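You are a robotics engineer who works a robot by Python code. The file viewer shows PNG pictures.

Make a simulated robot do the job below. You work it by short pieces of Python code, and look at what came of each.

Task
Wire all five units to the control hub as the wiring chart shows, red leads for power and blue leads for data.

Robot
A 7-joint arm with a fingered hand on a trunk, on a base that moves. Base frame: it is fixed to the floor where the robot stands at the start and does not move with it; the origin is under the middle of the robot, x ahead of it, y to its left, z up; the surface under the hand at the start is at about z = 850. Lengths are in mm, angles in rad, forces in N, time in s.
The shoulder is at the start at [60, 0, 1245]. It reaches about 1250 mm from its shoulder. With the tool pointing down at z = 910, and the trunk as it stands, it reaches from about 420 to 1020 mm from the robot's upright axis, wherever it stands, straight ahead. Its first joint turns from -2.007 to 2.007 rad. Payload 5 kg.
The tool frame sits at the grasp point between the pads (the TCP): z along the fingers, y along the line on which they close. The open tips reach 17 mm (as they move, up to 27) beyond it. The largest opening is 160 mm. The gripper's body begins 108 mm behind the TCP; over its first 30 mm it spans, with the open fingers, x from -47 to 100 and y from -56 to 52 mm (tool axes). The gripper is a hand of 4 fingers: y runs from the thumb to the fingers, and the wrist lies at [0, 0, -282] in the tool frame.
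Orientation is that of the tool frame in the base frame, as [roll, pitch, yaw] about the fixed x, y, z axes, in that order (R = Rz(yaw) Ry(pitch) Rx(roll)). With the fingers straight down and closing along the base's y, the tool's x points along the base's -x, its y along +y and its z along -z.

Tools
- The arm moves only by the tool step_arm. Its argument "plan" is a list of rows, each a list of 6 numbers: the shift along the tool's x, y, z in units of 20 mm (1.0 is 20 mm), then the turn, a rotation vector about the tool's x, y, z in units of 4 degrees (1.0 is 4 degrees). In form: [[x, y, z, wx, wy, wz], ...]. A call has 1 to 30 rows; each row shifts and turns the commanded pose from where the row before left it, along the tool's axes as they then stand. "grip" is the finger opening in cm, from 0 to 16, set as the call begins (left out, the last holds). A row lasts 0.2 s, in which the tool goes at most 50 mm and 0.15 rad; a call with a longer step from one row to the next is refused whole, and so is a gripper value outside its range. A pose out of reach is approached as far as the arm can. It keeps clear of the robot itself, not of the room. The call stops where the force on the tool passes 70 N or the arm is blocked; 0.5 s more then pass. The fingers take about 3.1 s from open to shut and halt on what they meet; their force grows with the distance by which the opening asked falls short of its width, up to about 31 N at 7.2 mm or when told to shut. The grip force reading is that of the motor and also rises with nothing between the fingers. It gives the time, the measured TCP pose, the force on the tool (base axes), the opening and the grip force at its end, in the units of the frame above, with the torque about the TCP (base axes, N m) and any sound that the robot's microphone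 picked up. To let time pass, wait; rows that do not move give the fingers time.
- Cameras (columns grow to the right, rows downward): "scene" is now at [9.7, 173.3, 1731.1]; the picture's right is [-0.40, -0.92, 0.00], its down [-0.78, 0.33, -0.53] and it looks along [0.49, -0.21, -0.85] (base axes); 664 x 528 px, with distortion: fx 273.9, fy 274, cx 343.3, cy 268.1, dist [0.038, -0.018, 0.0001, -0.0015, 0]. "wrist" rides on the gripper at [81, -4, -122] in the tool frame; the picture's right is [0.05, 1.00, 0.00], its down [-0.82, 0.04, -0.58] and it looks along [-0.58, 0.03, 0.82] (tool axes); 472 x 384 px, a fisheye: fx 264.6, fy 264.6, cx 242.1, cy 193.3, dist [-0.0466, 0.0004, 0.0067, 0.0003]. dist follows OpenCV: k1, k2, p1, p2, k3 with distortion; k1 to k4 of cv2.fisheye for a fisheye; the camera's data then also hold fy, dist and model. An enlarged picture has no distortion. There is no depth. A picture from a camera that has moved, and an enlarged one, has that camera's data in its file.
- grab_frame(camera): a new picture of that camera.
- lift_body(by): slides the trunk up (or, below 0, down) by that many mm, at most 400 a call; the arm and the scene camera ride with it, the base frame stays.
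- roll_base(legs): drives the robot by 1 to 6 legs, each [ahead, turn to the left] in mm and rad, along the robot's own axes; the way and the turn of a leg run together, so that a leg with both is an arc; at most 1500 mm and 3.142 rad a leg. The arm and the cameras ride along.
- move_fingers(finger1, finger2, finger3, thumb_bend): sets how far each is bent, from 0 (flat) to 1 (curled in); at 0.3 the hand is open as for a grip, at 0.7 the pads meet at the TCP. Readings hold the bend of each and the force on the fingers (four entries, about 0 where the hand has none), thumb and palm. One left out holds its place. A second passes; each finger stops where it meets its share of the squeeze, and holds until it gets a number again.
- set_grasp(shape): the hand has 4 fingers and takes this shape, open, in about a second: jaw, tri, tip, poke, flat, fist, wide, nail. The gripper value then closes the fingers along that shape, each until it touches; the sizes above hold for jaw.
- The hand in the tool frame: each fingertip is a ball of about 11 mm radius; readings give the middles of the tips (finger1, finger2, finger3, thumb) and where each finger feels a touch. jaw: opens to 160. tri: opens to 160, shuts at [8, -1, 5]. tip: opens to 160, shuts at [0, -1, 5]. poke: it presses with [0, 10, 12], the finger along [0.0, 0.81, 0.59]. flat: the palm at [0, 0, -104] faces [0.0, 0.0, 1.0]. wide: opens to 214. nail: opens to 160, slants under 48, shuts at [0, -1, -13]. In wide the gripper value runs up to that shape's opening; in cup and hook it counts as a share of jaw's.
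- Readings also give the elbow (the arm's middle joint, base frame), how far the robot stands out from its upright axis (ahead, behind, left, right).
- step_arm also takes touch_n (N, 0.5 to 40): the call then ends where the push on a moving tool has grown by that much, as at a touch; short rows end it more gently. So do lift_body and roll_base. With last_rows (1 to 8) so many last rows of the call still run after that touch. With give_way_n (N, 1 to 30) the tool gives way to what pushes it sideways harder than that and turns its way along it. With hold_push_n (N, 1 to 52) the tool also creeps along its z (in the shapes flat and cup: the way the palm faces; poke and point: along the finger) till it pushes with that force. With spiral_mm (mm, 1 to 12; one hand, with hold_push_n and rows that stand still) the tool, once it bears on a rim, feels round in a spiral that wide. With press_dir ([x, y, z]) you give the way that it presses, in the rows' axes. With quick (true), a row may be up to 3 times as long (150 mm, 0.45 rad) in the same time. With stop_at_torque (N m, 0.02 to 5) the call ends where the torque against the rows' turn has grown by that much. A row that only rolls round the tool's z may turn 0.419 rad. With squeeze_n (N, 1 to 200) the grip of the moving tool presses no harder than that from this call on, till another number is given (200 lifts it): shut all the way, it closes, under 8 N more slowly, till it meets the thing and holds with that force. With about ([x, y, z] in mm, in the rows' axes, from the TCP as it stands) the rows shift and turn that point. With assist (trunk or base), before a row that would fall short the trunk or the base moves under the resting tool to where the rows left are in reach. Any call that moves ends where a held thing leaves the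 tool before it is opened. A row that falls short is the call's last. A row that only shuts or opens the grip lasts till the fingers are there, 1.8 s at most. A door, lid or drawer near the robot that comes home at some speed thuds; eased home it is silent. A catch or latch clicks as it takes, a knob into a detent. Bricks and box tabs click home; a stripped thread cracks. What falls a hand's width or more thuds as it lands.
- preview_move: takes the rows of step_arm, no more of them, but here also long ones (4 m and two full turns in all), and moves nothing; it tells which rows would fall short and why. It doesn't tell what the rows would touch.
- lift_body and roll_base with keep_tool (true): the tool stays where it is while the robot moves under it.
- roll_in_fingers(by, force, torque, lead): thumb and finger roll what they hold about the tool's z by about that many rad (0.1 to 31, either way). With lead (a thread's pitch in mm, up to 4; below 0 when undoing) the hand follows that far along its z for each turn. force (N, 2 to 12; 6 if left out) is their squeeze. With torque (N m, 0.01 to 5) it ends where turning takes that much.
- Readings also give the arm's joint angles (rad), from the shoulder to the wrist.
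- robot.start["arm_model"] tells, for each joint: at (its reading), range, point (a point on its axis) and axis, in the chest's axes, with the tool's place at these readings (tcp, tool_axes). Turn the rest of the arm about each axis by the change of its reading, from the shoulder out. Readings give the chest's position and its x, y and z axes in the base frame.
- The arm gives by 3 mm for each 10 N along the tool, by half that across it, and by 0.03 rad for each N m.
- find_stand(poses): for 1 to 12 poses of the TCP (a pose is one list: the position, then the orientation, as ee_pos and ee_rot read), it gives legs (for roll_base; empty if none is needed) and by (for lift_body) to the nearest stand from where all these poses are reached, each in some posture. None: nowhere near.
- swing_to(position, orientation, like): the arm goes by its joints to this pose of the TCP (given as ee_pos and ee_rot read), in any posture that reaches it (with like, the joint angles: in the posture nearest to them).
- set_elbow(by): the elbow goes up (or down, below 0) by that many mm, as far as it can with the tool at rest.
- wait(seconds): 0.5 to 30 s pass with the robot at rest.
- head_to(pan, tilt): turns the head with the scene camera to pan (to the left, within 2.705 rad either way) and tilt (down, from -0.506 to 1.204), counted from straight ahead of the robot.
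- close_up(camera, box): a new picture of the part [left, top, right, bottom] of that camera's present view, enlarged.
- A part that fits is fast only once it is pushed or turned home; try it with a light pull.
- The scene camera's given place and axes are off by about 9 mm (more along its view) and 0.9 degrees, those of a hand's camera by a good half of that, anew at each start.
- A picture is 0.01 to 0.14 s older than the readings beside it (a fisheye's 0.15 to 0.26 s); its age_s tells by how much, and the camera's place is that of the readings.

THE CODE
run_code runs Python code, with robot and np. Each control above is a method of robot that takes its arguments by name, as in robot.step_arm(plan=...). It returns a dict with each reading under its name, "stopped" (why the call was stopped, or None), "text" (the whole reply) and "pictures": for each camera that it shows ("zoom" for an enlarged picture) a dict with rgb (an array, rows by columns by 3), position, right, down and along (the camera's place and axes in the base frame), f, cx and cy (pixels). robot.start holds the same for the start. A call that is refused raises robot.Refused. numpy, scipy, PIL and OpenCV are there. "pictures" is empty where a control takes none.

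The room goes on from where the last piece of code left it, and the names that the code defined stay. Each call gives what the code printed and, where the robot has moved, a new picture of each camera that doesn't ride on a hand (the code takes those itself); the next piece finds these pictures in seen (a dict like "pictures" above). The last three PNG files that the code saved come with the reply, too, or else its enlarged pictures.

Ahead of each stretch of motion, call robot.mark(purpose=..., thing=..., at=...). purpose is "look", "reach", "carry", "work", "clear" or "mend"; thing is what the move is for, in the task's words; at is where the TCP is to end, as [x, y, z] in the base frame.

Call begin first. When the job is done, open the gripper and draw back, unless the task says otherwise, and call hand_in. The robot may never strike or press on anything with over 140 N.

Request:
begin()

```text
The code runs in /workdir/runs/start0.
time_s: 0.0
ee_pos: [637.7, -29.4, 1200.2]
ee_rot: [-3.141, -0.001, -3.14]
force: [-0.5, -0.6, -0.6]
ft_torque: [-0.01, 0.0, 0.01]
opening: 160.0
grasp_force: 0.0
shape: jaw
bend: [0.3, 0.3, 0.3, 0.3]
finger forces: [0.0, 0.0, 0.0, 0.1, 0.0, 0.0]
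fingertips: [[29.5, 90.7, 6.7], [-0.2, 89.3, 7.4], [-30.0, 90.7, 7.1], [-0.5, -92.2, 3.9]]
joint angles: [0.204, 0.281, 0.182, 1.913, -0.061, 0.953, -1.566]
elbow: [237.3, -27.3, 1712.6]
trunk travel left (down, up): [-600.0, 390.0]
robot x, y, heading: [3.1, 0.3, -0.002]
stands out: [690.0, 310.0, 350.0, 350.0]
chest position: [0.6, 0.5, 1245.6]
chest axes: [[1.0, 0.0, -0.0001], [0.0, 1.0, -0.0001], [0.0001, 0.0001, 1.0]]
head pan, tilt: [-0.407, 1.011]
at 0 s; pictures: scene
```

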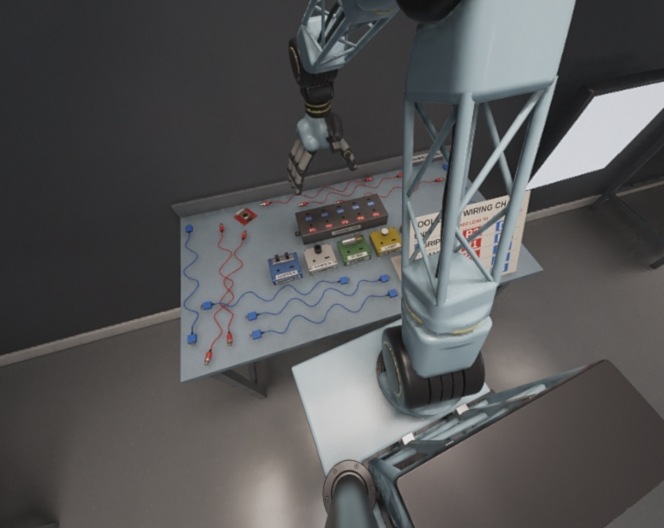

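```python
import numpy as np, cv2, json
from PIL import Image
print(robot.start.keys())
print(robot.start['arm_model'])
def save(p,name):
    Image.fromarray(np.asarray(p['rgb']).astype(np.uint8)).save(name)
r=robot.close_up(camera='scene',box=[160,130,560,400])
print(r['text'])
z=r['pictures']['zoom']; print({k:v for k,v in z.items() if k!='rgb'}, z['rgb'].shape)
save(z,'a.png')
r=robot.close_up(camera='scene',box=[400,180,540,290]); save(r['pictures']['zoom'],'b.png')
r=robot.grab_frame(camera='wrist'); print(r['text']); w=r['pictures']['wrist'];print({k:v for k,v in w.items() if k!='rgb'}); save(w,'c.png')
```

```text
dict_keys(['stopped', 'text', 'time_s', 'ee_pos', 'ee_rot', 'force', 'ft_torque', 'opening', 'grasp_force', 'shape', 'bend', 'finger forces', 'fingertips', 'joint angles', 'elbow', 'trunk travel left (down, up)', 'robot x, y, heading', 'stands out', 'chest position', 'chest axes', 'head pan, tilt', 'pictures', 'arm_model'])
{'at': [0.20438, 0.281, 0.18082, 1.91323, -0.06091, 0.9526, -1.56608], 'range': [[-1.95477, 1.95477], [-0.31416, 2.70526], [-2.56563, 2.56563], [0.03491, 2.56563], [-2.86234, 2.86234], [-2.00713, 2.00713], [-3.00197, 3.00197]], 'point': [[59.9, -0.1, -99.9], [59.9, -0.1, 0.1], [100.6, -8.5, 144.0], [237.0, -28.9, 467.9], [382.2, -30.8, 417.6], [637.5, -29.5, 236.0], [637.6, -29.5, 166.0]], 'axis': [[0.0001, 0.0001, -1.0], [0.203, 0.9792, 0.0001], [0.2715, -0.0563, 0.9608], [0.0305, 0.9983, 0.0499], [0.8149, 0.004, -0.5795], [-0.0047, 1.0, 0.0003], [0.0, 0.0003, -1.0]], 'slides': [False, False, False, False, False, False, False], 'tcp': [637.6, -29.5, -45.7], 'tool_axes': [[-1.0, 0.0, 0.0], [0.0, 1.0, 0.0003], [0.0, 0.0003, -1.0]]}
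1.68 times; it has an f, cx and cy of its own
{'position': array([   9.7,  173.3, 1731.1]), 'right': array([-3.951e-01, -9.186e-01,  1.000e-04]), 'down': array([-0.7786,  0.3348, -0.5307]), 'along': array([ 0.4875, -0.2098, -0.8475]), 'f': 461.2, 'cx': 303.6, 'cy': 266.8, 'age_s': 0.037} (524, 664, 3)
taken
{'position': array([ 555.4,  -33.1, 1322.6]), 'right': array([-5.210e-02,  9.987e-01,  7.000e-04]), 'down': array([0.8153, 0.0422, 0.5775]), 'along': array([ 0.5767,  0.0307, -0.8163]), 'f': 264.6, 'cx': 242.1, 'cy': 193.3, 'fy': 264.6, 'dist': array([-0.0466,  0.0004,  0.0067,  0.0003]), 'model': 'fisheye', 'age_s': 0.196}
at 0 s; pictures: a.png, b.png, c.png
```

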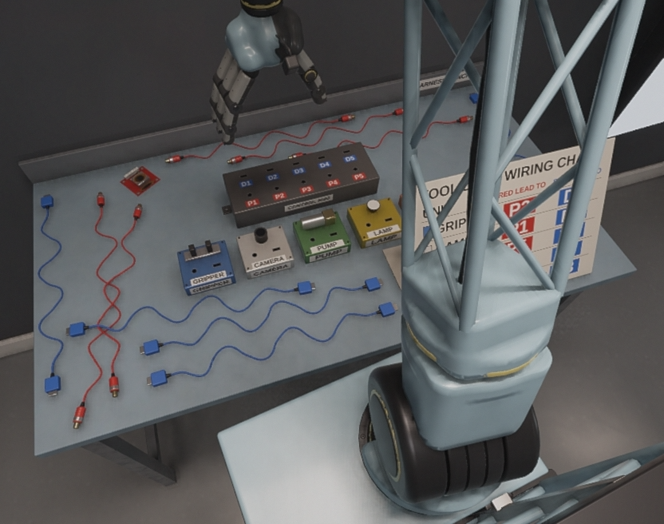

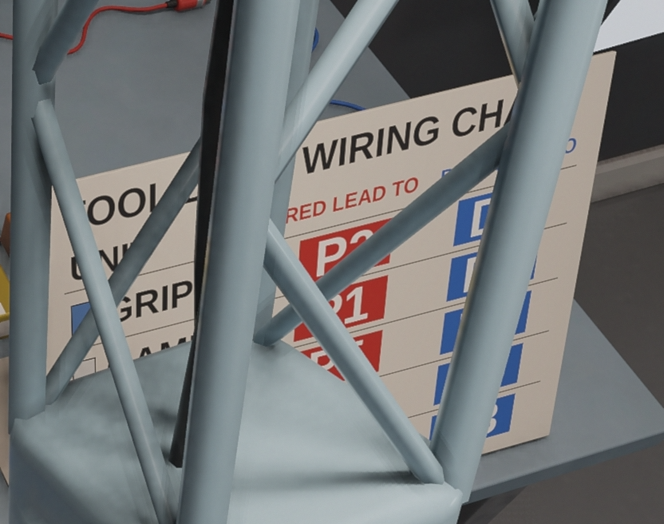

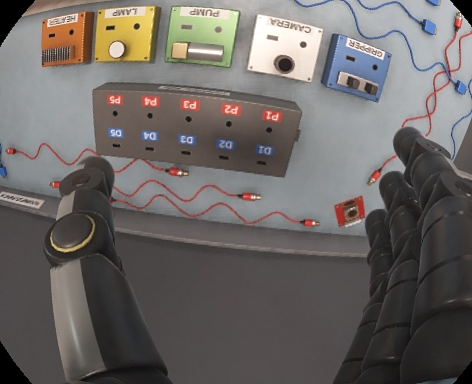

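```python
def cu(cam,box,name=None,rot=False):
    r=robot.close_up(camera=cam,box=box); z=r['pictures']['zoom']
    if name:
        im=np.asarray(z['rgb']).astype(np.uint8)
        Image.fromarray(im).save(name)
    return z
z1=cu('wrist',[30,0,230,180],'a.png'); z2=cu('wrist',[200,0,400,180],'b.png'); z3=cu('scene',[260,180,420,290],'c.png')
for z in (z1,z2,z3): print({k:v for k,v in z.items() if k!='rgb'}, z['rgb'].shape)
```

```text
{'position': array([ 555.4,  -33.1, 1322.6]), 'right': array([-5.210e-02,  9.987e-01,  7.000e-04]), 'down': array([0.8153, 0.0422, 0.5775]), 'along': array([ 0.5767,  0.0307, -0.8163]), 'f': 224.9, 'cx': 482.1, 'cy': 482.1, 'age_s': 0.196} (472, 472, 3)
{'position': array([ 555.4,  -33.1, 1322.6]), 'right': array([-5.210e-02,  9.987e-01,  7.000e-04]), 'down': array([0.8153, 0.0422, 0.5775]), 'along': array([ 0.5767,  0.0307, -0.8163]), 'f': 410.5, 'cx': 84.0, 'cy': 483.5, 'age_s': 0.196} (472, 472, 3)
{'position': array([   9.7,  173.3, 1731.1]), 'right': array([-3.951e-01, -9.186e-01,  1.000e-04]), 'down': array([-0.7786,  0.3348, -0.5307]), 'along': array([ 0.4875, -0.2098, -0.8475]), 'f': 1140.6, 'cx': 345.1, 'cy': 398.8, 'age_s': 0.037} (524, 664, 3)
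at 0 s; pictures: a.png, b.png, c.png
```

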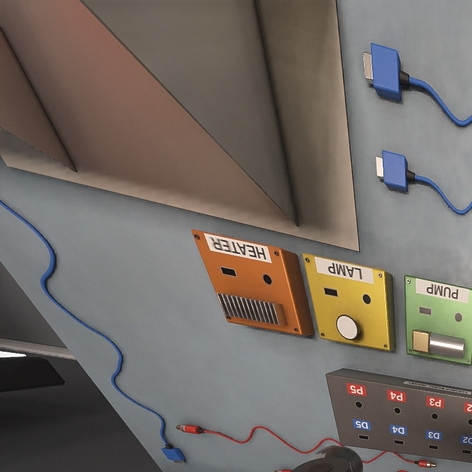

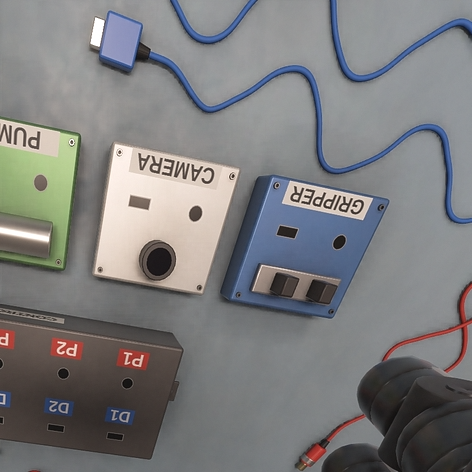

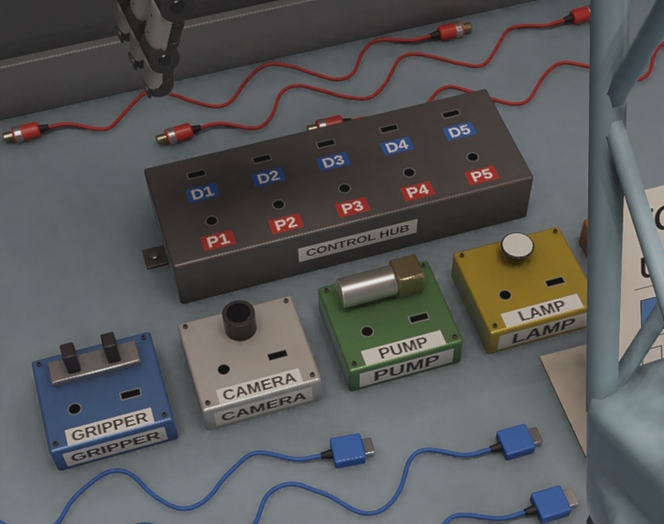

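```python
def ray(p,u,v):
    fx=p['f']; fy=p.get('fy',fx)
    pt=np.array([[[u,v]]],float)
    K=np.array([[fx,0,p['cx']],[0,fy,p['cy']],[0,0,1]])
    if 'dist' in p and p.get('model')=='fisheye':
        x,y=cv2.fisheye.undistortPoints(pt,K,np.array(p['dist'],float)).ravel()
    elif 'dist' in p:
        x,y=cv2.undistortPoints(pt,K,np.array(p['dist'],float)).ravel()
    else:
        x=(u-p['cx'])/fx; y=(v-p['cy'])/fy
    d=np.array(p['right'])*x+np.array(p['down'])*y+np.array(p['along'])
    return np.array(p['position'],float), d/np.linalg.norm(d)
def hit(p,u,v,z):
    o,d=ray(p,u,v); return o+d*(z-o[2])/d[2]
def proj(p,P):
    P=np.atleast_2d(np.array(P,float))-p['position']
    c=np.stack([P@p['right'],P@p['down'],P@p['along']],1)
    fx=p['f']; fy=p.get('fy',fx)
    K=np.array([[fx,0,p['cx']],[0,fy,p['cy']],[0,0,1]])
    if 'dist' in p and p.get('model')=='fisheye':
        r=np.hypot(c[:,0],c[:,1]); th=np.arctan2(r,c[:,2]); k=p['dist']
        td=th*(1+k[0]*th**2+k[1]*th**4+k[2]*th**6+k[3]*th**8); s=td/np.maximum(r,1e-9)
        return np.stack([fx*c[:,0]*s+p['cx'],fy*c[:,1]*s+p['cy']],1)
    if 'dist' in p:
        return cv2.projectPoints(c[None],np.zeros(3),np.zeros(3),K,np.array(p['dist'],float))[0].reshape(-1,2)
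    return np.stack([fx*c[:,0]/c[:,2]+p['cx'],fy*c[:,1]/c[:,2]+p['cy']],1)
def tri(obs):
    A=np.zeros((3,3));b=np.zeros(3);rs=[]
    for p,u,v in obs:
        o,d=ray(p,u,v); M=np.eye(3)-np.outer(d,d); A+=M;b+=M@o; rs.append((o,M))
    P=np.linalg.solve(A,b); return P,[round(float(np.linalg.norm(M@(P-o))),2) for o,M in rs]
np.set_printoptions(precision=2,suppress=True,linewidth=150)
S0=robot.start['pictures']['scene']; W0=w
print({k:v for k,v in S0.items() if k!='rgb'})
print('P1',tri([(z2,127,383),(z3,211,220)]))
print('P2',tri([(z2,63,373),(z3,278,204)]))
print('Gp',tri([(z2,339,241),(z3,74,408)]))
print('Cp',tri([(z2,195,213),(z3,223,369)]))
print('P5',tri([(z1,359,403),(z3,472,156)]))
print('Lp',tri([(z1,366,299),(z3,505,295)]))
print('blue',tri([(z2,120,42),(z3,347,448)]))
for n,uv in dict(c1=(181,380),c2=(181,218),c3=(543,268),b1=(189,229),b2=(192,339),r1=(209,356),r2=(230,339),b3=(207,305),b4=(251,316),b5=(256,334),b6=(393,293),b7=(385,278),r3=(222,228),r4=(244,235),r5=(265,203),r6=(302,204),r7=(440,180),b8=(446,167)).items(): print(n,hit(S0,*uv,850))
a=cu('scene',[175,290,275,375],'a.png');b=cu('scene',[175,195,285,275],'b.png');c=cu('scene',[330,260,410,320],'c.png')
```

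```text
{'position': array([   9.7,  173.3, 1731.1]), 'right': array([-0.4 , -0.92,  0.  ]), 'down': array([-0.78,  0.33, -0.53]), 'along': array([ 0.49, -0.21, -0.85]), 'f': 273.9, 'cx': 343.3, 'cy': 268.1, 'fy': 274.0, 'dist': array([ 0.04, -0.02,  0.  , -0.  ,  0.  ]), 'model': 'radial', 'age_s': 0.037}
P1 (array([706.15,  14.4 , 924.81]), [5.41, 5.41])
P2 (array([701.72, -50.54, 920.77]), [4.93, 4.93])
Gp (array([574.39, 188.53, 902.65]), [6.15, 6.15])
Cp (array([561.52,  58.14, 900.31]), [5.69, 5.69])
P5 (array([ 681.77, -246.59,  919.41]), [3.23, 3.23])
Lp (array([ 535.11, -208.99,  895.44]), [3.29, 3.29])
blue (array([458.19, -15.49, 873.47]), [5.54, 5.54])
c1 [345.88 555.05 850.  ]
c2 [1016.24  485.51  850.  ]
c3 [ 220.89 -733.56  850.  ]
b1 [941.29 462.69 850.  ]
b2 [461.31 510.37 850.  ]
r1 [384.4  468.95 850.  ]
r2 [412.53 399.26 850.  ]
b3 [564.49 448.67 850.  ]
b4 [463.94 319.43 850.  ]
b5 [395.37 318.77 850.  ]
b6 [ 349.26 -167.05  850.  ]
b7 [ 415.6  -169.86  850.  ]
r3 [894.61 338.73 850.  ]
r4 [822.75 264.12 850.  ]
r5 [965.9  139.18 850.  ]
r6 [896.46  -9.21 850.  ]
r7 [ 786.3  -657.57  850.  ]
b8 [ 853.39 -736.61  850.  ]
at 0 s; pictures: a.png, b.png, c.png
```

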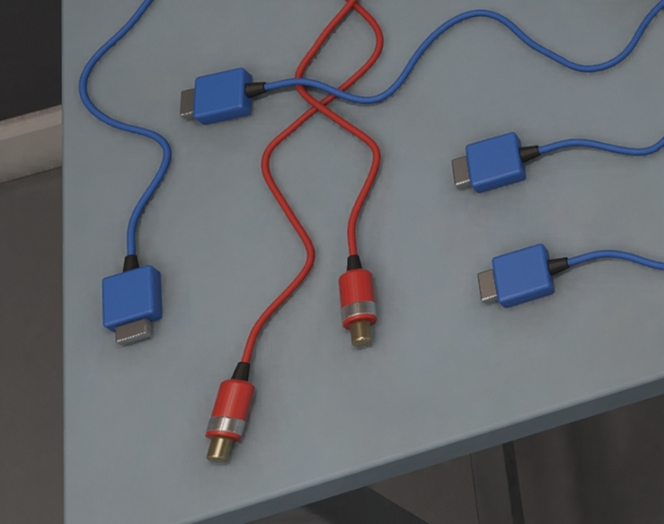

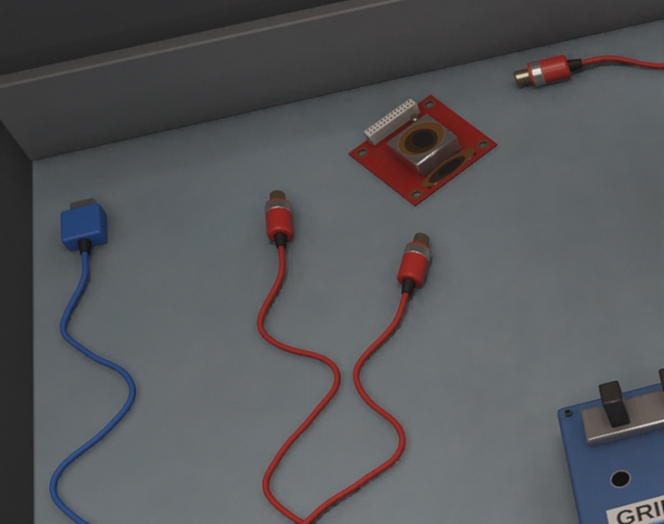

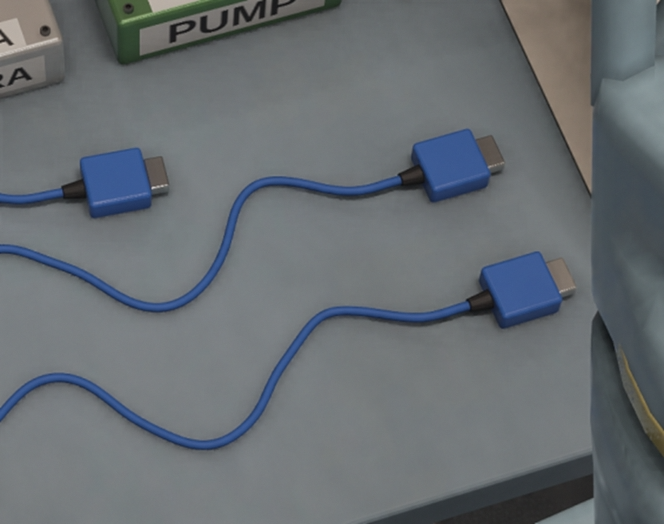

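```python
a=cu('scene',[265,90,375,200],'a.png');b=cu('scene',[300,200,350,240],'b.png');c=cu('wrist',[215,100,285,170],'c.png')
print({k:v for k,v in c.items() if k!='rgb'})
import inspect
print([m for m in dir(robot) if not m.startswith('_')])
```

```text
{'position': array([ 555.4,  -33.1, 1322.6]), 'right': array([-0.05,  1.  ,  0.  ]), 'down': array([0.82, 0.04, 0.58]), 'along': array([ 0.58,  0.03, -0.82]), 'f': 1650.7, 'cx': 183.1, 'cy': 617.6, 'age_s': 0.196}
['Refused', 'start']
at 0 s; pictures: a.png, b.png, c.png
```

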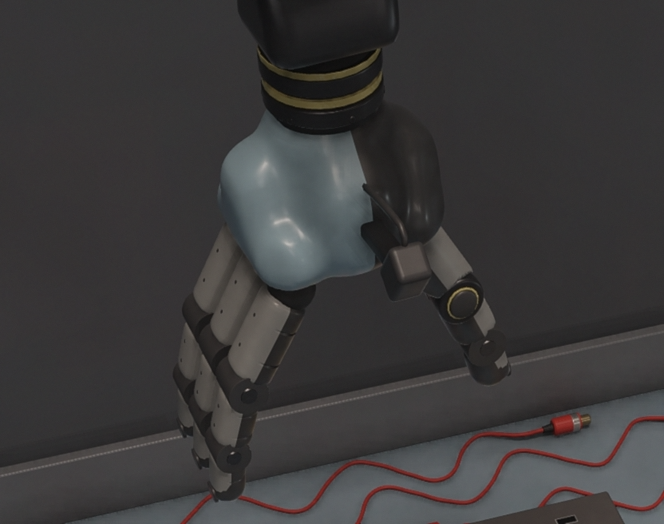

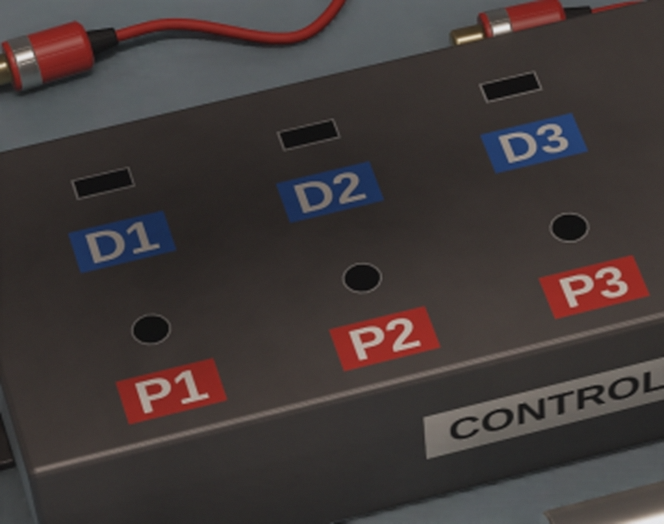

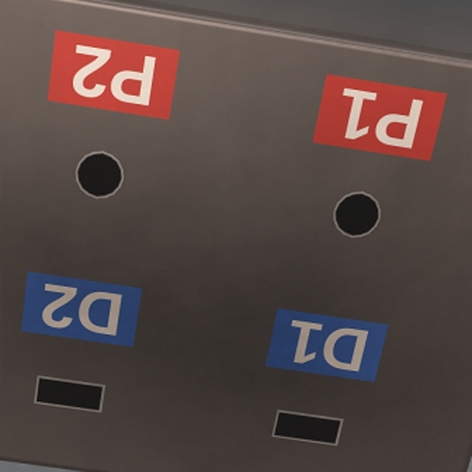

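```python
def ortho(pics,z,xr,yr,res):
    xs=np.arange(xr[1],xr[0],-res); ys=np.arange(yr[1],yr[0],-res)
    Y,X=np.meshgrid(ys,xs); P=np.stack([X.ravel(),Y.ravel(),np.full(X.size,z)],1)
    out=np.zeros(X.shape+(3,),np.uint8)
    for p in pics:
        uv=proj(p,P).astype(np.float32); im=np.asarray(p['rgb']).astype(np.uint8)
        h,w_=im.shape[:2]
        fr=((P-p['position'])@p['along'])>0
        ok=((uv[:,0]>=0)&(uv[:,0]<w_-1)&(uv[:,1]>=0)&(uv[:,1]<h-1)&fr).reshape(X.shape)
        m=cv2.remap(im,uv[:,0].reshape(X.shape),uv[:,1].reshape(X.shape),cv2.INTER_LINEAR)
        out[ok]=m[ok]
    return out
def grid(out,xr,yr,res,step=100):
    o=out.copy()
    for x in range(int(np.ceil(xr[0]/step))*step,int(xr[1]),step):
        v=int((xr[1]-x)/res); cv2.line(o,(0,v),(12,v),(255,255,0),1); cv2.putText(o,str(x),(14,v+4),0,0.4,(255,255,0),1)
        for y in range(int(np.ceil(yr[0]/step))*step,int(yr[1]),step):
            u=int((yr[1]-y)/res); cv2.drawMarker(o,(u,v),(255,255,0),cv2.MARKER_CROSS,5,1)
    for y in range(int(np.ceil(yr[0]/step))*step,int(yr[1]),step):
        u=int((yr[1]-y)/res); cv2.putText(o,str(y),(u-14,12),0,0.4,(255,255,0),1)
    return o
def tiles(cam,x0,x1,y0,y1,dx,dy):
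    T=[]
    for y in np.arange(y0,y1,dy):
        for x in np.arange(x0,x1,dx):
            T.append(cu(cam,[int(x-3),int(y-3),int(x+dx+3),int(y+dy+3)]))
    return T
TS0=tiles('scene',165,555,140,390,130,100)
xr=(200,1080);yr=(-820,600)
o=ortho([S0]+TS0,858,xr,yr,1.0); Image.fromarray(grid(o,xr,yr,1.0)).save('a.png')
TW0=tiles('wrist',4,465,4,270,115,90)
o=ortho([W0]+TW0,858,xr,yr,1.0); Image.fromarray(grid(o,xr,yr,1.0)).save('b.png')
```

```text
Traceback (most recent call last):
  File "code5", line 32, in <module>
    TW0=tiles('wrist',4,465,4,270,115,90)
  File "code5", line 27, in tiles
    T.append(cu(cam,[int(x-3),int(y-3),int(x+dx+3),int(y+dy+3)]))
             ~~^^^^^^^^^^^^^^^^^^^^^^^^^^^^^^^^^^^^^^^^^^^^^^^^^
  File "code2", line 3, in cu
    r=robot.close_up(camera=cam,box=box); z=r['pictures']['zoom']
Refused: 582 is not a number from 0 to 472
at 0 s; pictures: a.png
```

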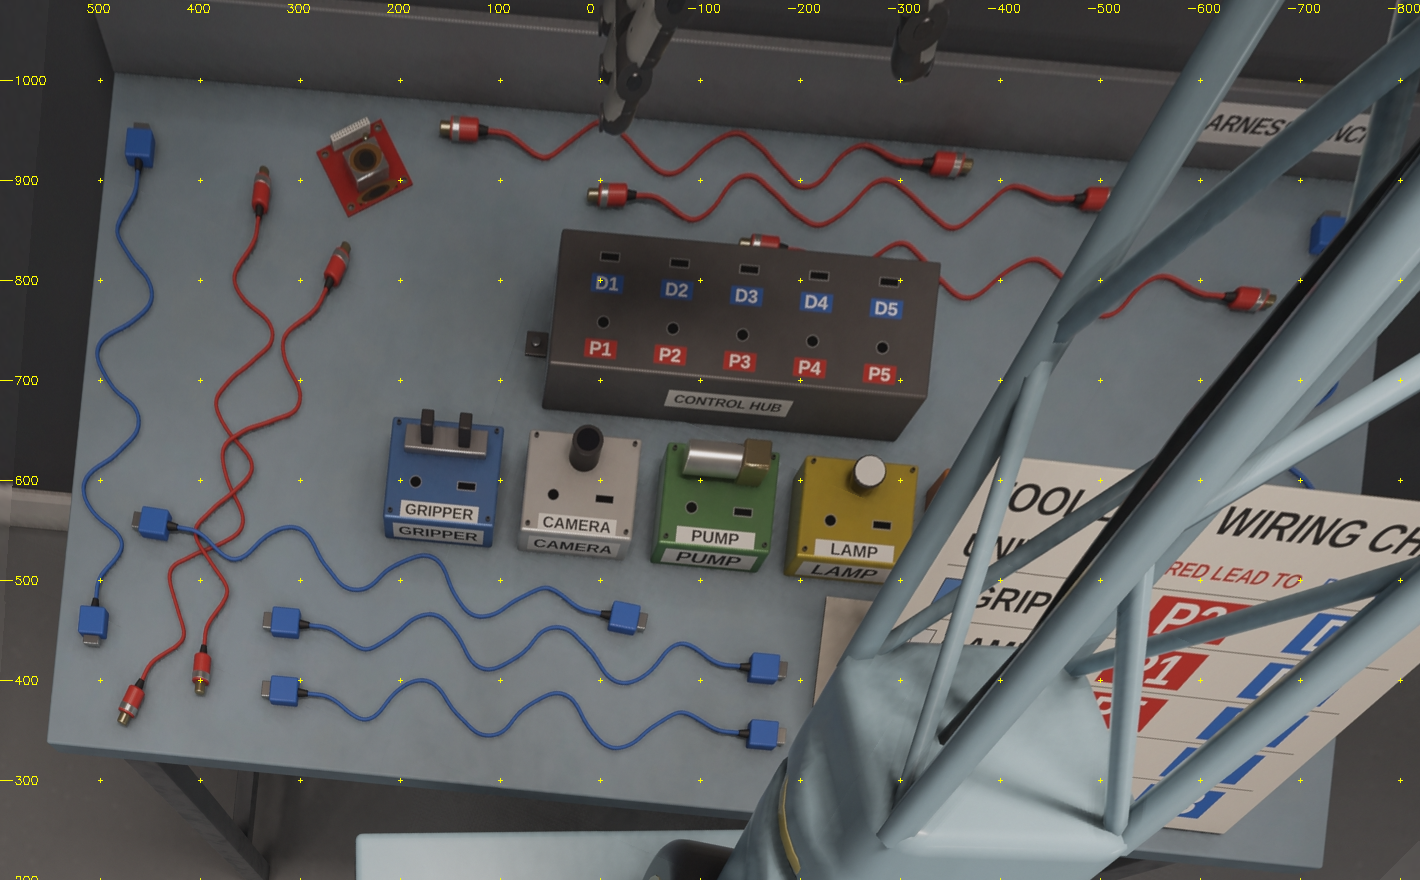

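```python
TW0=[]
for y in (0,80,160):
    for x in (0,93,186,279,372):
        try: TW0.append(cu('wrist',[x,y,x+100,y+90]))
        except Exception as e: print(x,y,e)
TW0s=sorted(TW0,key=lambda p:p['f'])
o=ortho([W0]+TW0s,858,xr,yr,1.0); Image.fromarray(grid(o,xr,yr,1.0)).save('b.png')
```

```text
at 0 s; pictures: b.png
```

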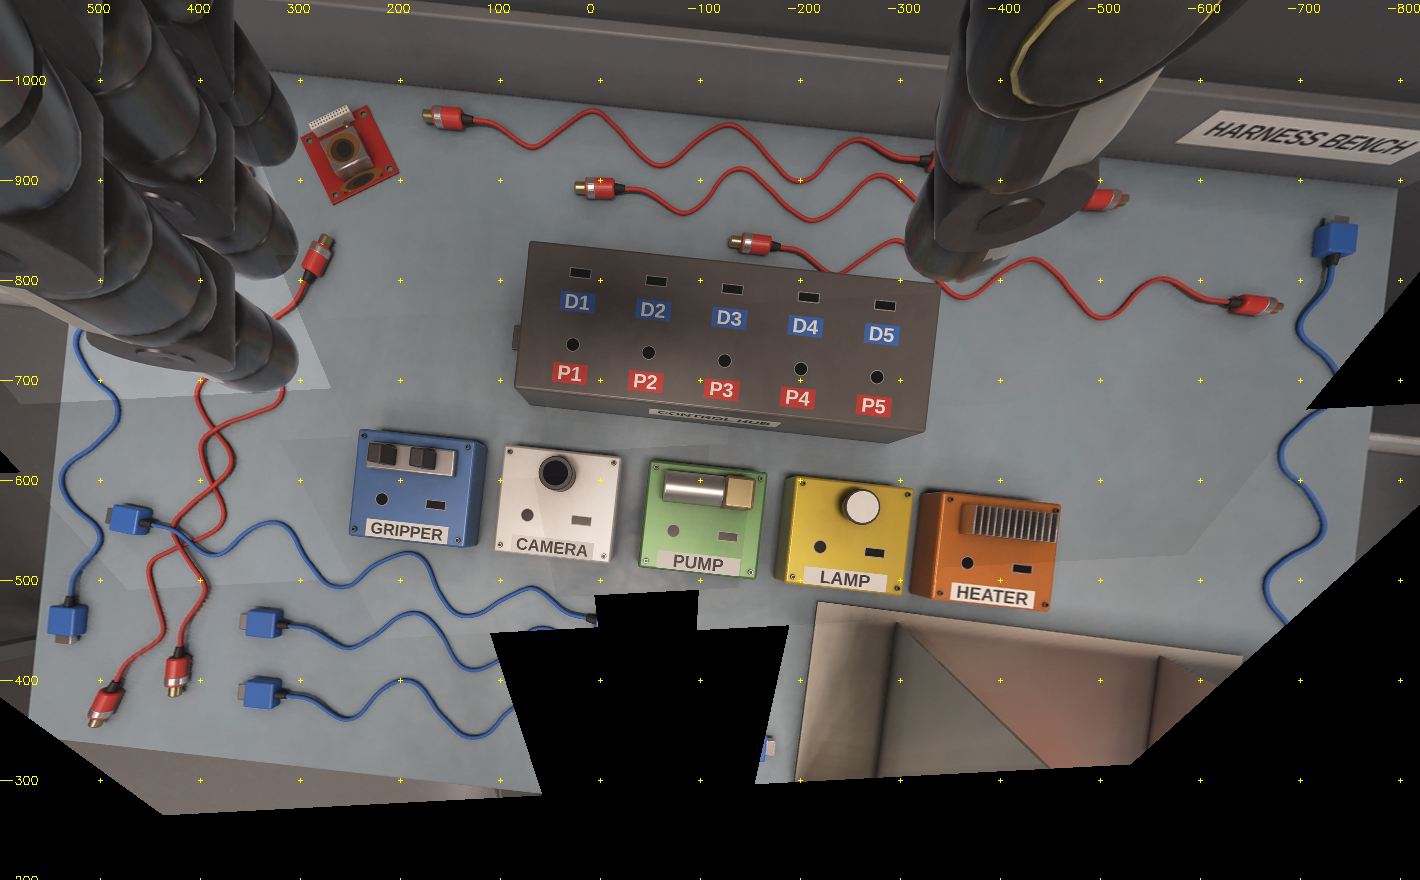

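```python
a=cu('scene',[195,325,245,365],'a.png');b=cu('scene',[238,305,282,341],'b.png')
print({k:v for k,v in a.items() if k in('f','cx','cy')},{k:v for k,v in b.items() if k in('f','cx','cy')})
c=cu('wrist',[400,0,460,50],'c.png')
print('wall',hit(S0,0,367,0),hit(S0,178,320,0),hit(S0,600,202,0))
print('chart',hit(S0,530,190,1100),hit(S0,516,271,850),hit(S0,411,218,1100))
```

```text
{'f': 3603.0, 'cx': 1934.4, 'cy': -739.1} {'f': 3994.8, 'cx': 1538.7, 'cy': -534.8}
wall [1174.82 1908.07   -0.  ] [1064.84  902.91    0.  ] [  747.78 -2555.22     0.  ]
chart [ 407.89 -660.97 1100.  ] [ 249.91 -632.6   850.  ] [ 456.98 -244.9  1100.  ]
at 0 s; pictures: a.png, b.png, c.png
```

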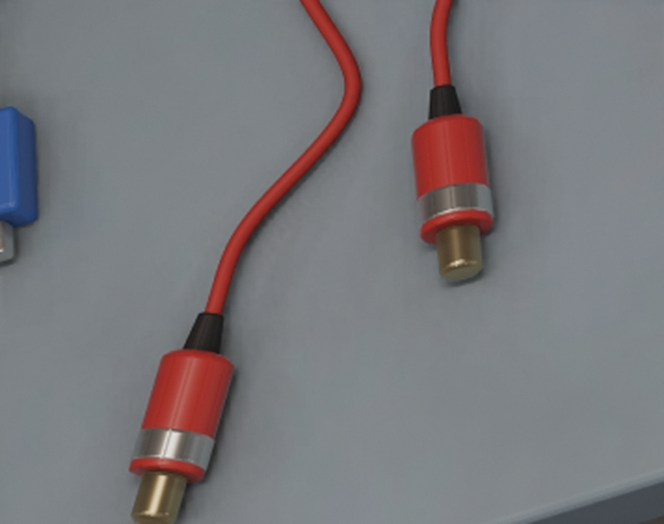

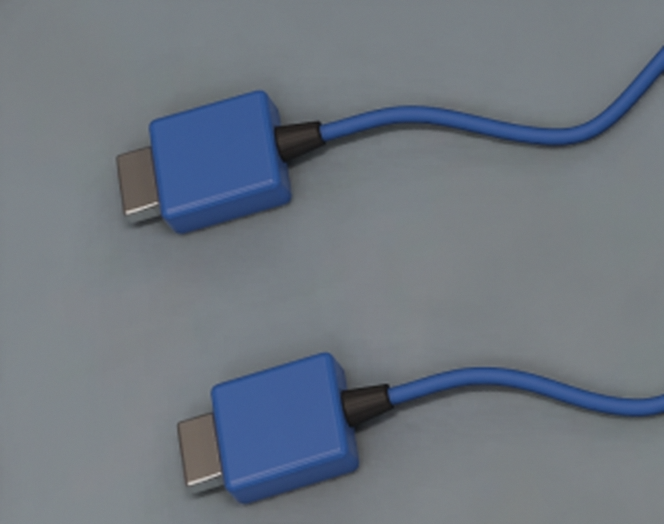

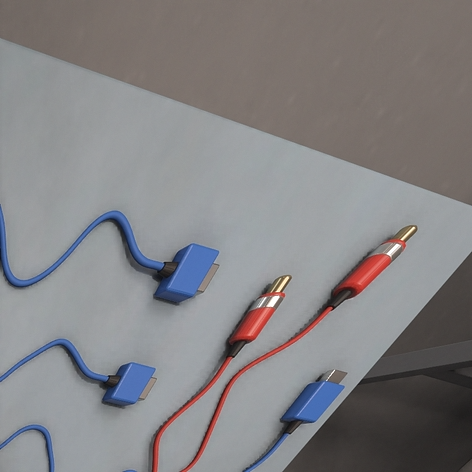

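```python
C=[hit(b,*uv,866) for uv in [(150,121),(266,90),(280,186),(164,219)]]
print(np.array(C)); print([np.linalg.norm(C[i]-C[(i+1)%4]) for i in range(4)])
for h in (10,12,14,16,18): print(h,proj(b,C[3]-[0,0,h]),proj(b,C[2]-[0,0,h]))
T=[hit(b,*uv,862) for uv in [(117,155),(151,146),(158,205),(125,215)]]
print(np.array(T),[np.linalg.norm(T[i]-T[(i+1)%4]) for i in range(4)])
R_=[hit(a,*uv,859) for uv in [(444,87),(447,118),(458,228),(461,272),(413,160),(487,152),(437,250),(481,246)]]
print(np.array(R_),[np.linalg.norm(R_[i]-R_[(i+1)]) for i in range(7)])
from scipy.spatial.transform import Rotation as Rot, Slerp
def RR(e): return Rot.from_euler('xyz',e).as_matrix()
def EE(R): return Rot.from_matrix(R).as_euler('xyz')
st=dict(robot.start)
def pose(s=None):
    s=s or st; return np.array(s['ee_pos'],float),RR(s['ee_rot'])
def Rtool(yaw_deg,tilt_deg):
    # yaw: horizontal direction of tool +x (camera side); tilt>0: camera side goes up, fingers lean toward the camera side
    c,s=np.cos(np.radians(yaw_deg)),np.sin(np.radians(yaw_deg)); u=np.array([c,s,0]); up=np.array([0,0,1.])
    a=np.radians(tilt_deg)
    z=-up*np.cos(a)+u*np.sin(a); x=u*np.cos(a)+up*np.sin(a); y=np.cross(z,x)
    return np.stack([x,y,z],1)
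def row(p0,R0,p1,R1):
    return list(R0.T@(np.array(p1)-p0)/20)+list(np.degrees(Rot.from_matrix(R0.T@R1).as_rotvec())/4)
p0,R0=pose()
for nm,P,R in [('B3 +y',[457,330,862],Rtool(88,50)),('B3 -y',[412,-160,862],Rtool(-95,50)),('ins near',[560,130,930],Rtool(174,-40)),('ins far',[520,-400,930],Rtool(-6,-40)),('B1 +x',[935,470,862],Rtool(0,50))]:
    r=robot.preview_move(plan=[row(p0,R0,P,R)]); print(nm,r['text'])
```

```text
[[469.74 325.55 866.  ]
 [466.73 299.01 866.  ]
 [442.12 301.74 866.  ]
 [444.72 328.02 866.  ]]
[np.float64(26.70975916888687), np.float64(24.75922891436504), np.float64(26.408311657757167), np.float64(25.141413105752143)]
10 [[176.74 234.91]] [[291.62 202.14]]
12 [[179.24 238.1 ]] [[293.9  205.37]]
14 [[181.73 241.26]] [[296.17 208.58]]
16 [[184.21 244.42]] [[298.43 211.79]]
18 [[186.69 247.57]] [[300.69 214.98]]
[[466.53 335.18 862.  ]
 [465.63 327.44 862.  ]
 [450.64 329.23 862.  ]
 [451.23 336.74 862.  ]] [np.float64(7.789625881356238), np.float64(15.087181274066637), np.float64(7.536167982421501), np.float64(15.380811200730234)]
[[434.78 395.5  859.  ]
 [426.49 396.35 859.  ]
 [397.67 399.24 859.  ]
 [386.53 400.68 859.  ]
 [419.1  406.13 859.  ]
 [413.9  388.94 859.  ]
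 [394.25 405.   859.  ]
 [391.   394.95 859.  ]] [np.float64(8.331052020265954), np.float64(28.96770100170115), np.float64(11.225417169525508), np.float64(33.01998396172567), np.float64(17.959704033952104), np.float64(25.37894779403224), np.float64(10.557478656811343)]
B3 +y every row is in reach
fingertips at the last pose, as now bent (base frame): [[549.0, 352.0, 880.0], [548.0, 333.0, 857.0], [547.0, 313.0, 834.0], [366.0, 337.0, 858.0]]
B3 -y every row is in reach
fingertips at the last pose, as now bent (base frame): [[320.0, -176.0, 879.0], [322.0, -157.0, 856.0], [324.0, -137.0, 833.0], [503.0, -171.0, 858.0]]
ins near every row is in reach
fingertips at the last pose, as now bent (base frame): [[552.0, 222.0, 904.0], [574.0, 219.0, 924.0], [597.0, 217.0, 943.0], [553.0, 39.0, 926.0]]
ins far would fall short: row 1 (row 1: joint 6, 7 at its end (1 is at the shoulder); short by 166.0 mm and 1.065 rad; another posture of the arm reaches the last pose; with assist the robot looks for a place from which the rows are in reach)
fingertips at the last pose, as now bent (base frame): [[528.0, -491.0, 904.0], [506.0, -489.0, 923.0], [483.0, -486.0, 942.0], [527.0, -308.0, 926.0]]
B1 +x every row is in reach
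fingertips at the last pose, as now bent (base frame): [[960.0, 380.0, 880.0], [941.0, 380.0, 857.0], [922.0, 380.0, 834.0], [939.0, 562.0, 859.0]]
at 0 s; pictures: scene
```

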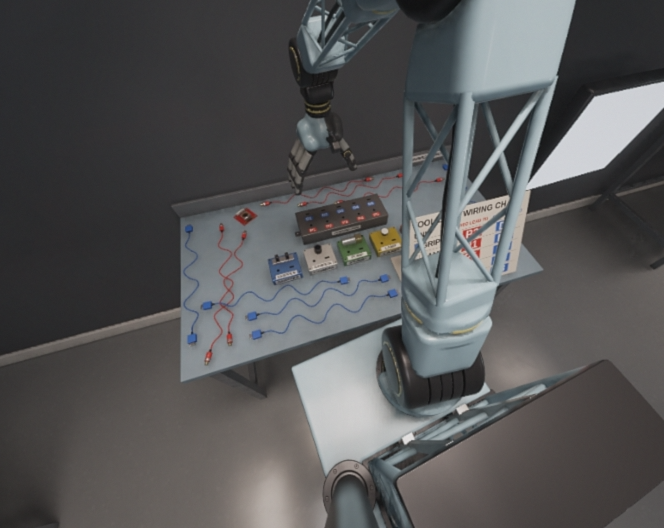

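```python
a=cu('wrist',[40,140,140,280],'a.png');b=cu('wrist',[350,115,470,260],'b.png');c=cu('scene',[283,160,323,200],'c.png')
```

```text
at 0 s; pictures: a.png, b.png, c.png
```

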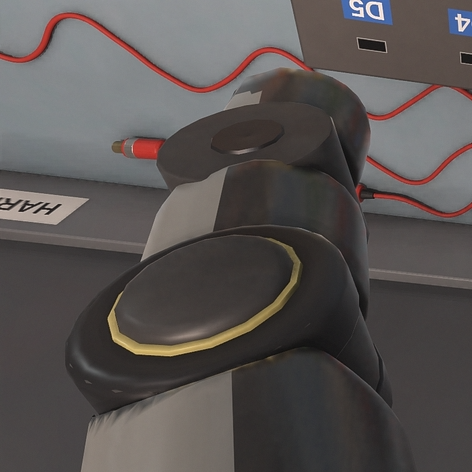

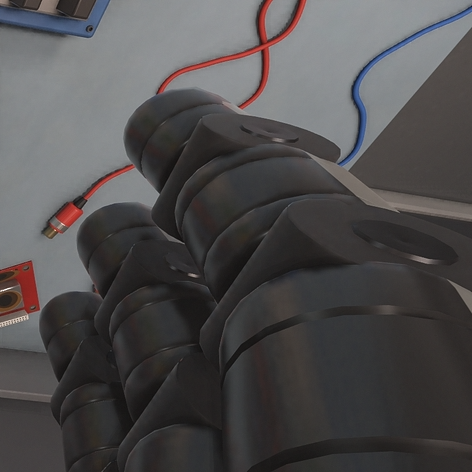

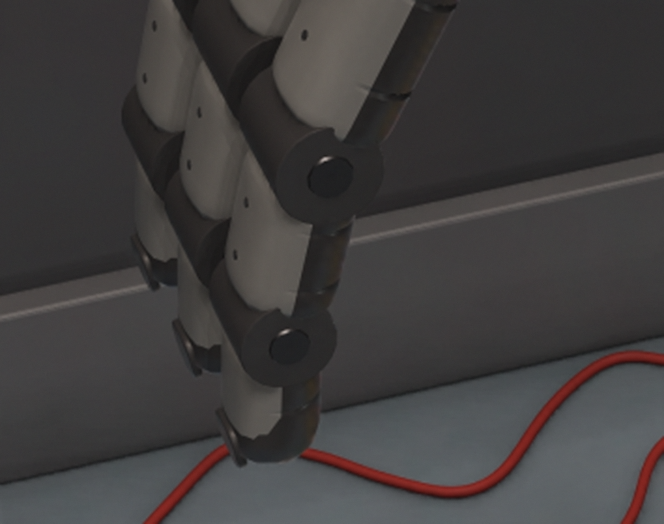

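```python
def show(r,extra=()):
    ks=['time_s','stopped','ee_pos','ee_rot','force','ft_torque','opening','grasp_force','bend','finger forces','fingertips','joint angles','elbow']+list(extra)
    for k in ks:
        if k in r: print(' ',k,':',r[k])
def upd(r):
    global st
    if 'ee_pos' in r: st=r
    return r
robot.mark(purpose='reach',thing='blue lead plug',at=[460,520,862])
r=upd(robot.set_grasp(shape='tip')); print(r['text'])
a=cu('scene',[255,90,385,200],'a.png')
w=robot.grab_frame(camera='wrist')['pictures']['wrist']; save(w,'b.png')
```

```text
time_s: 0.9
ee_pos: [637.7, -29.4, 1200.2]
ee_rot: [-3.141, -0.001, -3.14]
force: [-0.5, -0.4, -0.3]
ft_torque: [-0.01, 0.0, 0.02]
opening: 160.0
grasp_force: 0.0
shape: tip
bend: [0.01, 0.3, 0.01, 0.25]
finger forces: [0.1, 0.0, 0.0, 0.0, 0.1, 0.0]
fingertips: [[29.0, 124.3, -13.3], [-0.2, 89.3, 7.4], [-30.1, 123.9, -13.6], [-0.9, -93.0, 4.5]]
joint angles: [0.204, 0.281, 0.182, 1.913, -0.061, 0.953, -1.566]
elbow: [237.3, -27.3, 1712.6]
trunk travel left (down, up): [-600.0, 390.0]
robot x, y, heading: [3.1, 0.3, -0.002]
stands out: [690.0, 310.0, 350.0, 350.0]
chest position: [0.6, 0.5, 1245.6]
chest axes: [[1.0, 0.0, -0.0001], [0.0, 1.0, -0.0001], [0.0001, 0.0001, 1.0]]
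head pan, tilt: [-0.407, 1.011]
at 1 s; pictures: scene, a.png, b.png
```

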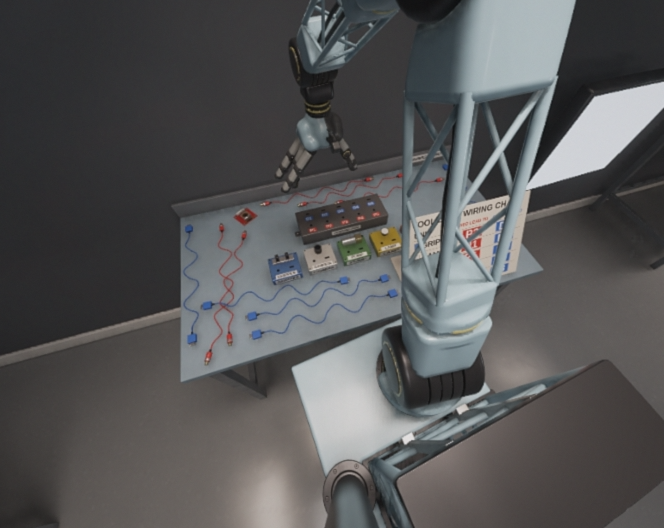

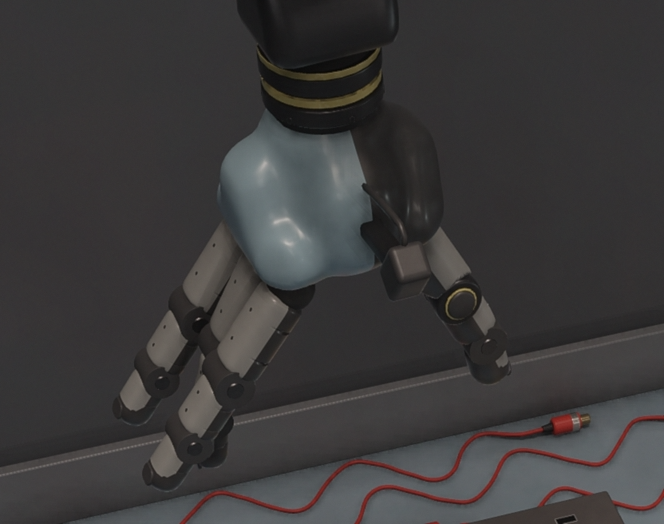

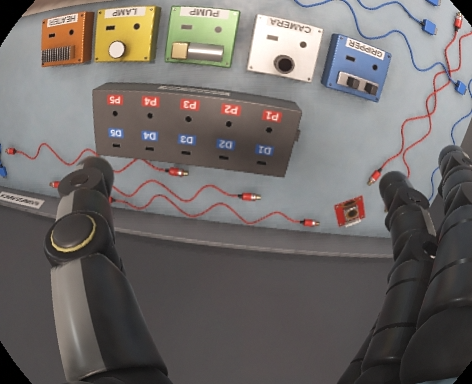

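```python
r=upd(robot.move_fingers(finger1=1,finger2=0.58,finger3=1,thumb_bend=0.58)); print(r['text'])
a=cu('scene',[255,90,385,200],'a.png')
w=robot.grab_frame(camera='wrist')['pictures']['wrist']; save(w,'b.png')
```

```text
time_s: 2.2
ee_pos: [637.7, -29.4, 1200.1]
ee_rot: [-3.141, -0.001, -3.14]
force: [1.2, 0.2, 0.3]
mean force: [-0.1, -0.1, -0.07]
ft_torque: [0.01, 0.02, 0.03]
opening: 127.5
grasp_force: 0.0
shape: fingers
bend: [0.39, 0.48, 0.39, 0.34]
finger forces: [0.0, 0.0, 0.0, 0.1, 0.0, 0.0]
fingertips: [[30.4, 68.8, 14.7], [0.2, 53.1, 11.9], [-30.3, 69.2, 15.5], [0.0, -70.0, 9.9]]
joint angles: [0.204, 0.281, 0.182, 1.913, -0.061, 0.953, -1.566]
elbow: [237.3, -27.3, 1712.6]
trunk travel left (down, up): [-600.0, 390.0]
robot x, y, heading: [3.1, 0.3, -0.002]
stands out: [690.0, 310.0, 350.0, 350.0]
chest position: [0.6, 0.5, 1245.6]
chest axes: [[1.0, 0.0, -0.0001], [0.0, 1.0, -0.0001], [0.0001, 0.0001, 1.0]]
head pan, tilt: [-0.407, 1.011]
at 2 s; pictures: scene, a.png, b.png
```

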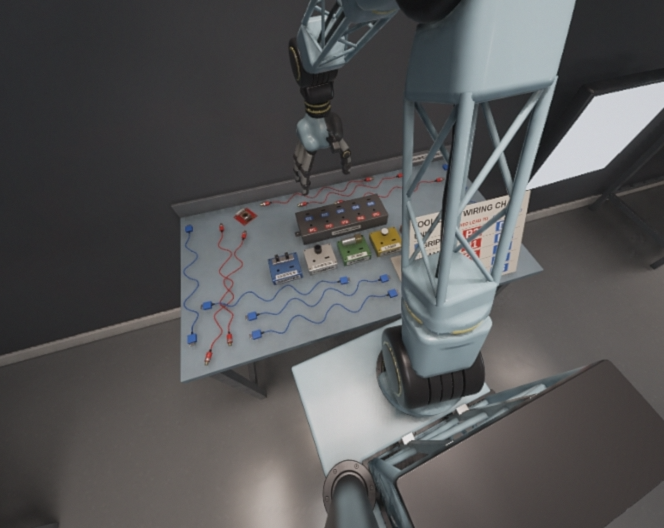

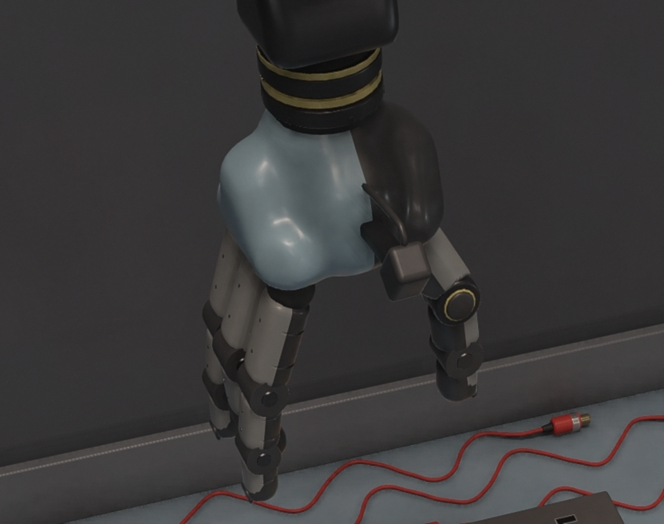

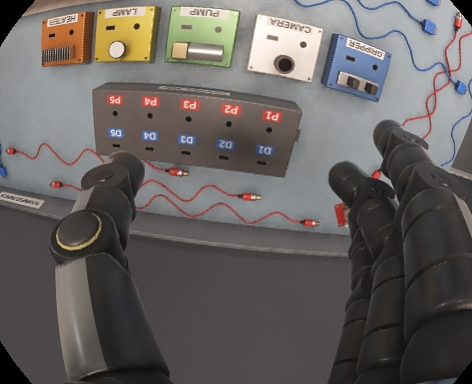

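```python
r=upd(robot.wait(seconds=2.0)); show(r)
a=cu('scene',[255,90,385,200],'a.png')
w=robot.grab_frame(camera='wrist')['pictures']['wrist']; save(w,'b.png')
```

```text
time_s : 4.2
  stopped : None
  ee_pos : [637.7, -29.4, 1200.1]
  ee_rot : [-3.141, -0.001, -3.14]
  force : [-0.1, 0.6, 0.3]
  ft_torque : [-0.02, 0.0, -0.02]
  opening : 25.4
  grasp_force : 0.2
  bend : [0.79, 0.57, 0.79, 0.57]
  finger forces : [0.0, 0.0, 0.1, 0.1, 0.0, 0.0]
  fingertips : [[30.4, -12.3, -3.1], [-0.2, 37.3, 5.4], [-30.1, -13.3, -2.8], [0.0, -38.8, 4.2]]
  joint angles : [0.204, 0.281, 0.182, 1.913, -0.061, 0.953, -1.566]
  elbow : [237.3, -27.3, 1712.6]
at 4 s; pictures: scene, a.png, b.png
```

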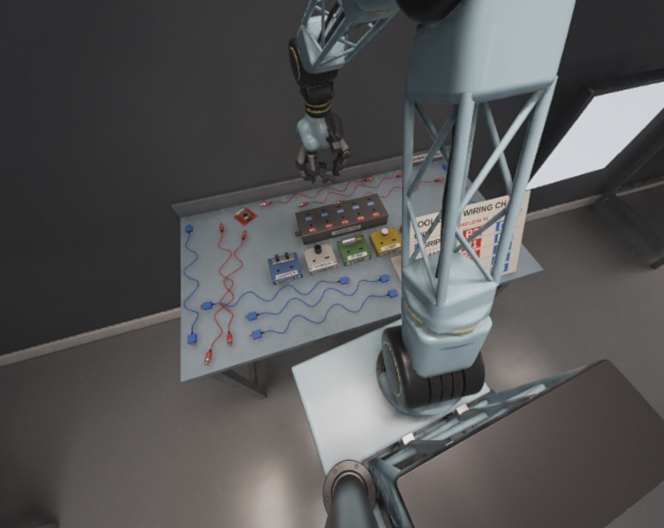

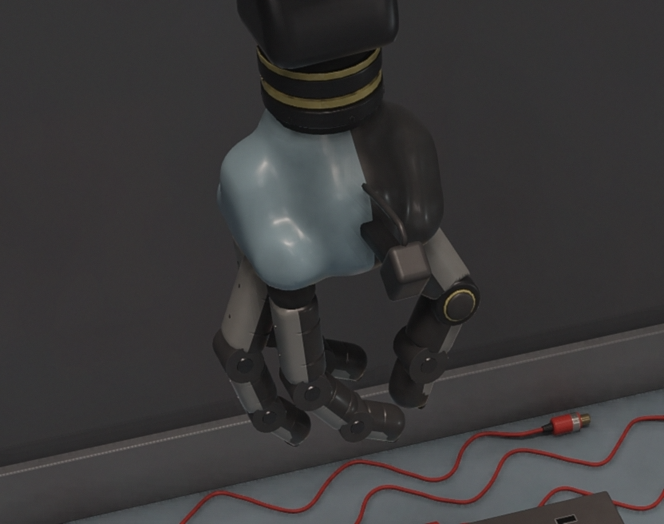

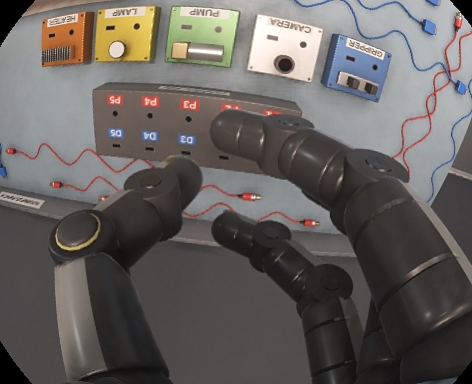

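```python
r=upd(robot.wait(seconds=1.0)); show(r)
a=cu('scene',[275,120,365,195],'a.png')
w=robot.grab_frame(camera='wrist')['pictures']['wrist']; save(w,'b.png')
```

```text
time_s : 5.2
  stopped : None
  ee_pos : [637.7, -29.4, 1200.1]
  ee_rot : [-3.141, -0.001, -3.14]
  force : [-0.1, 0.3, 0.0]
  ft_torque : [0.03, -0.01, 0.02]
  opening : 25.6
  grasp_force : 0.1
  bend : [0.86, 0.57, 0.86, 0.57]
  finger forces : [0.0, 0.1, 0.0, 0.0, 0.0, 0.0]
  fingertips : [[30.4, -21.7, -18.0], [-0.2, 37.3, 5.4], [-30.2, -21.9, -17.9], [0.0, -38.8, 4.2]]
  joint angles : [0.204, 0.281, 0.182, 1.913, -0.061, 0.953, -1.566]
  elbow : [237.3, -27.3, 1712.6]
at 5 s; pictures: scene, a.png, b.png
```

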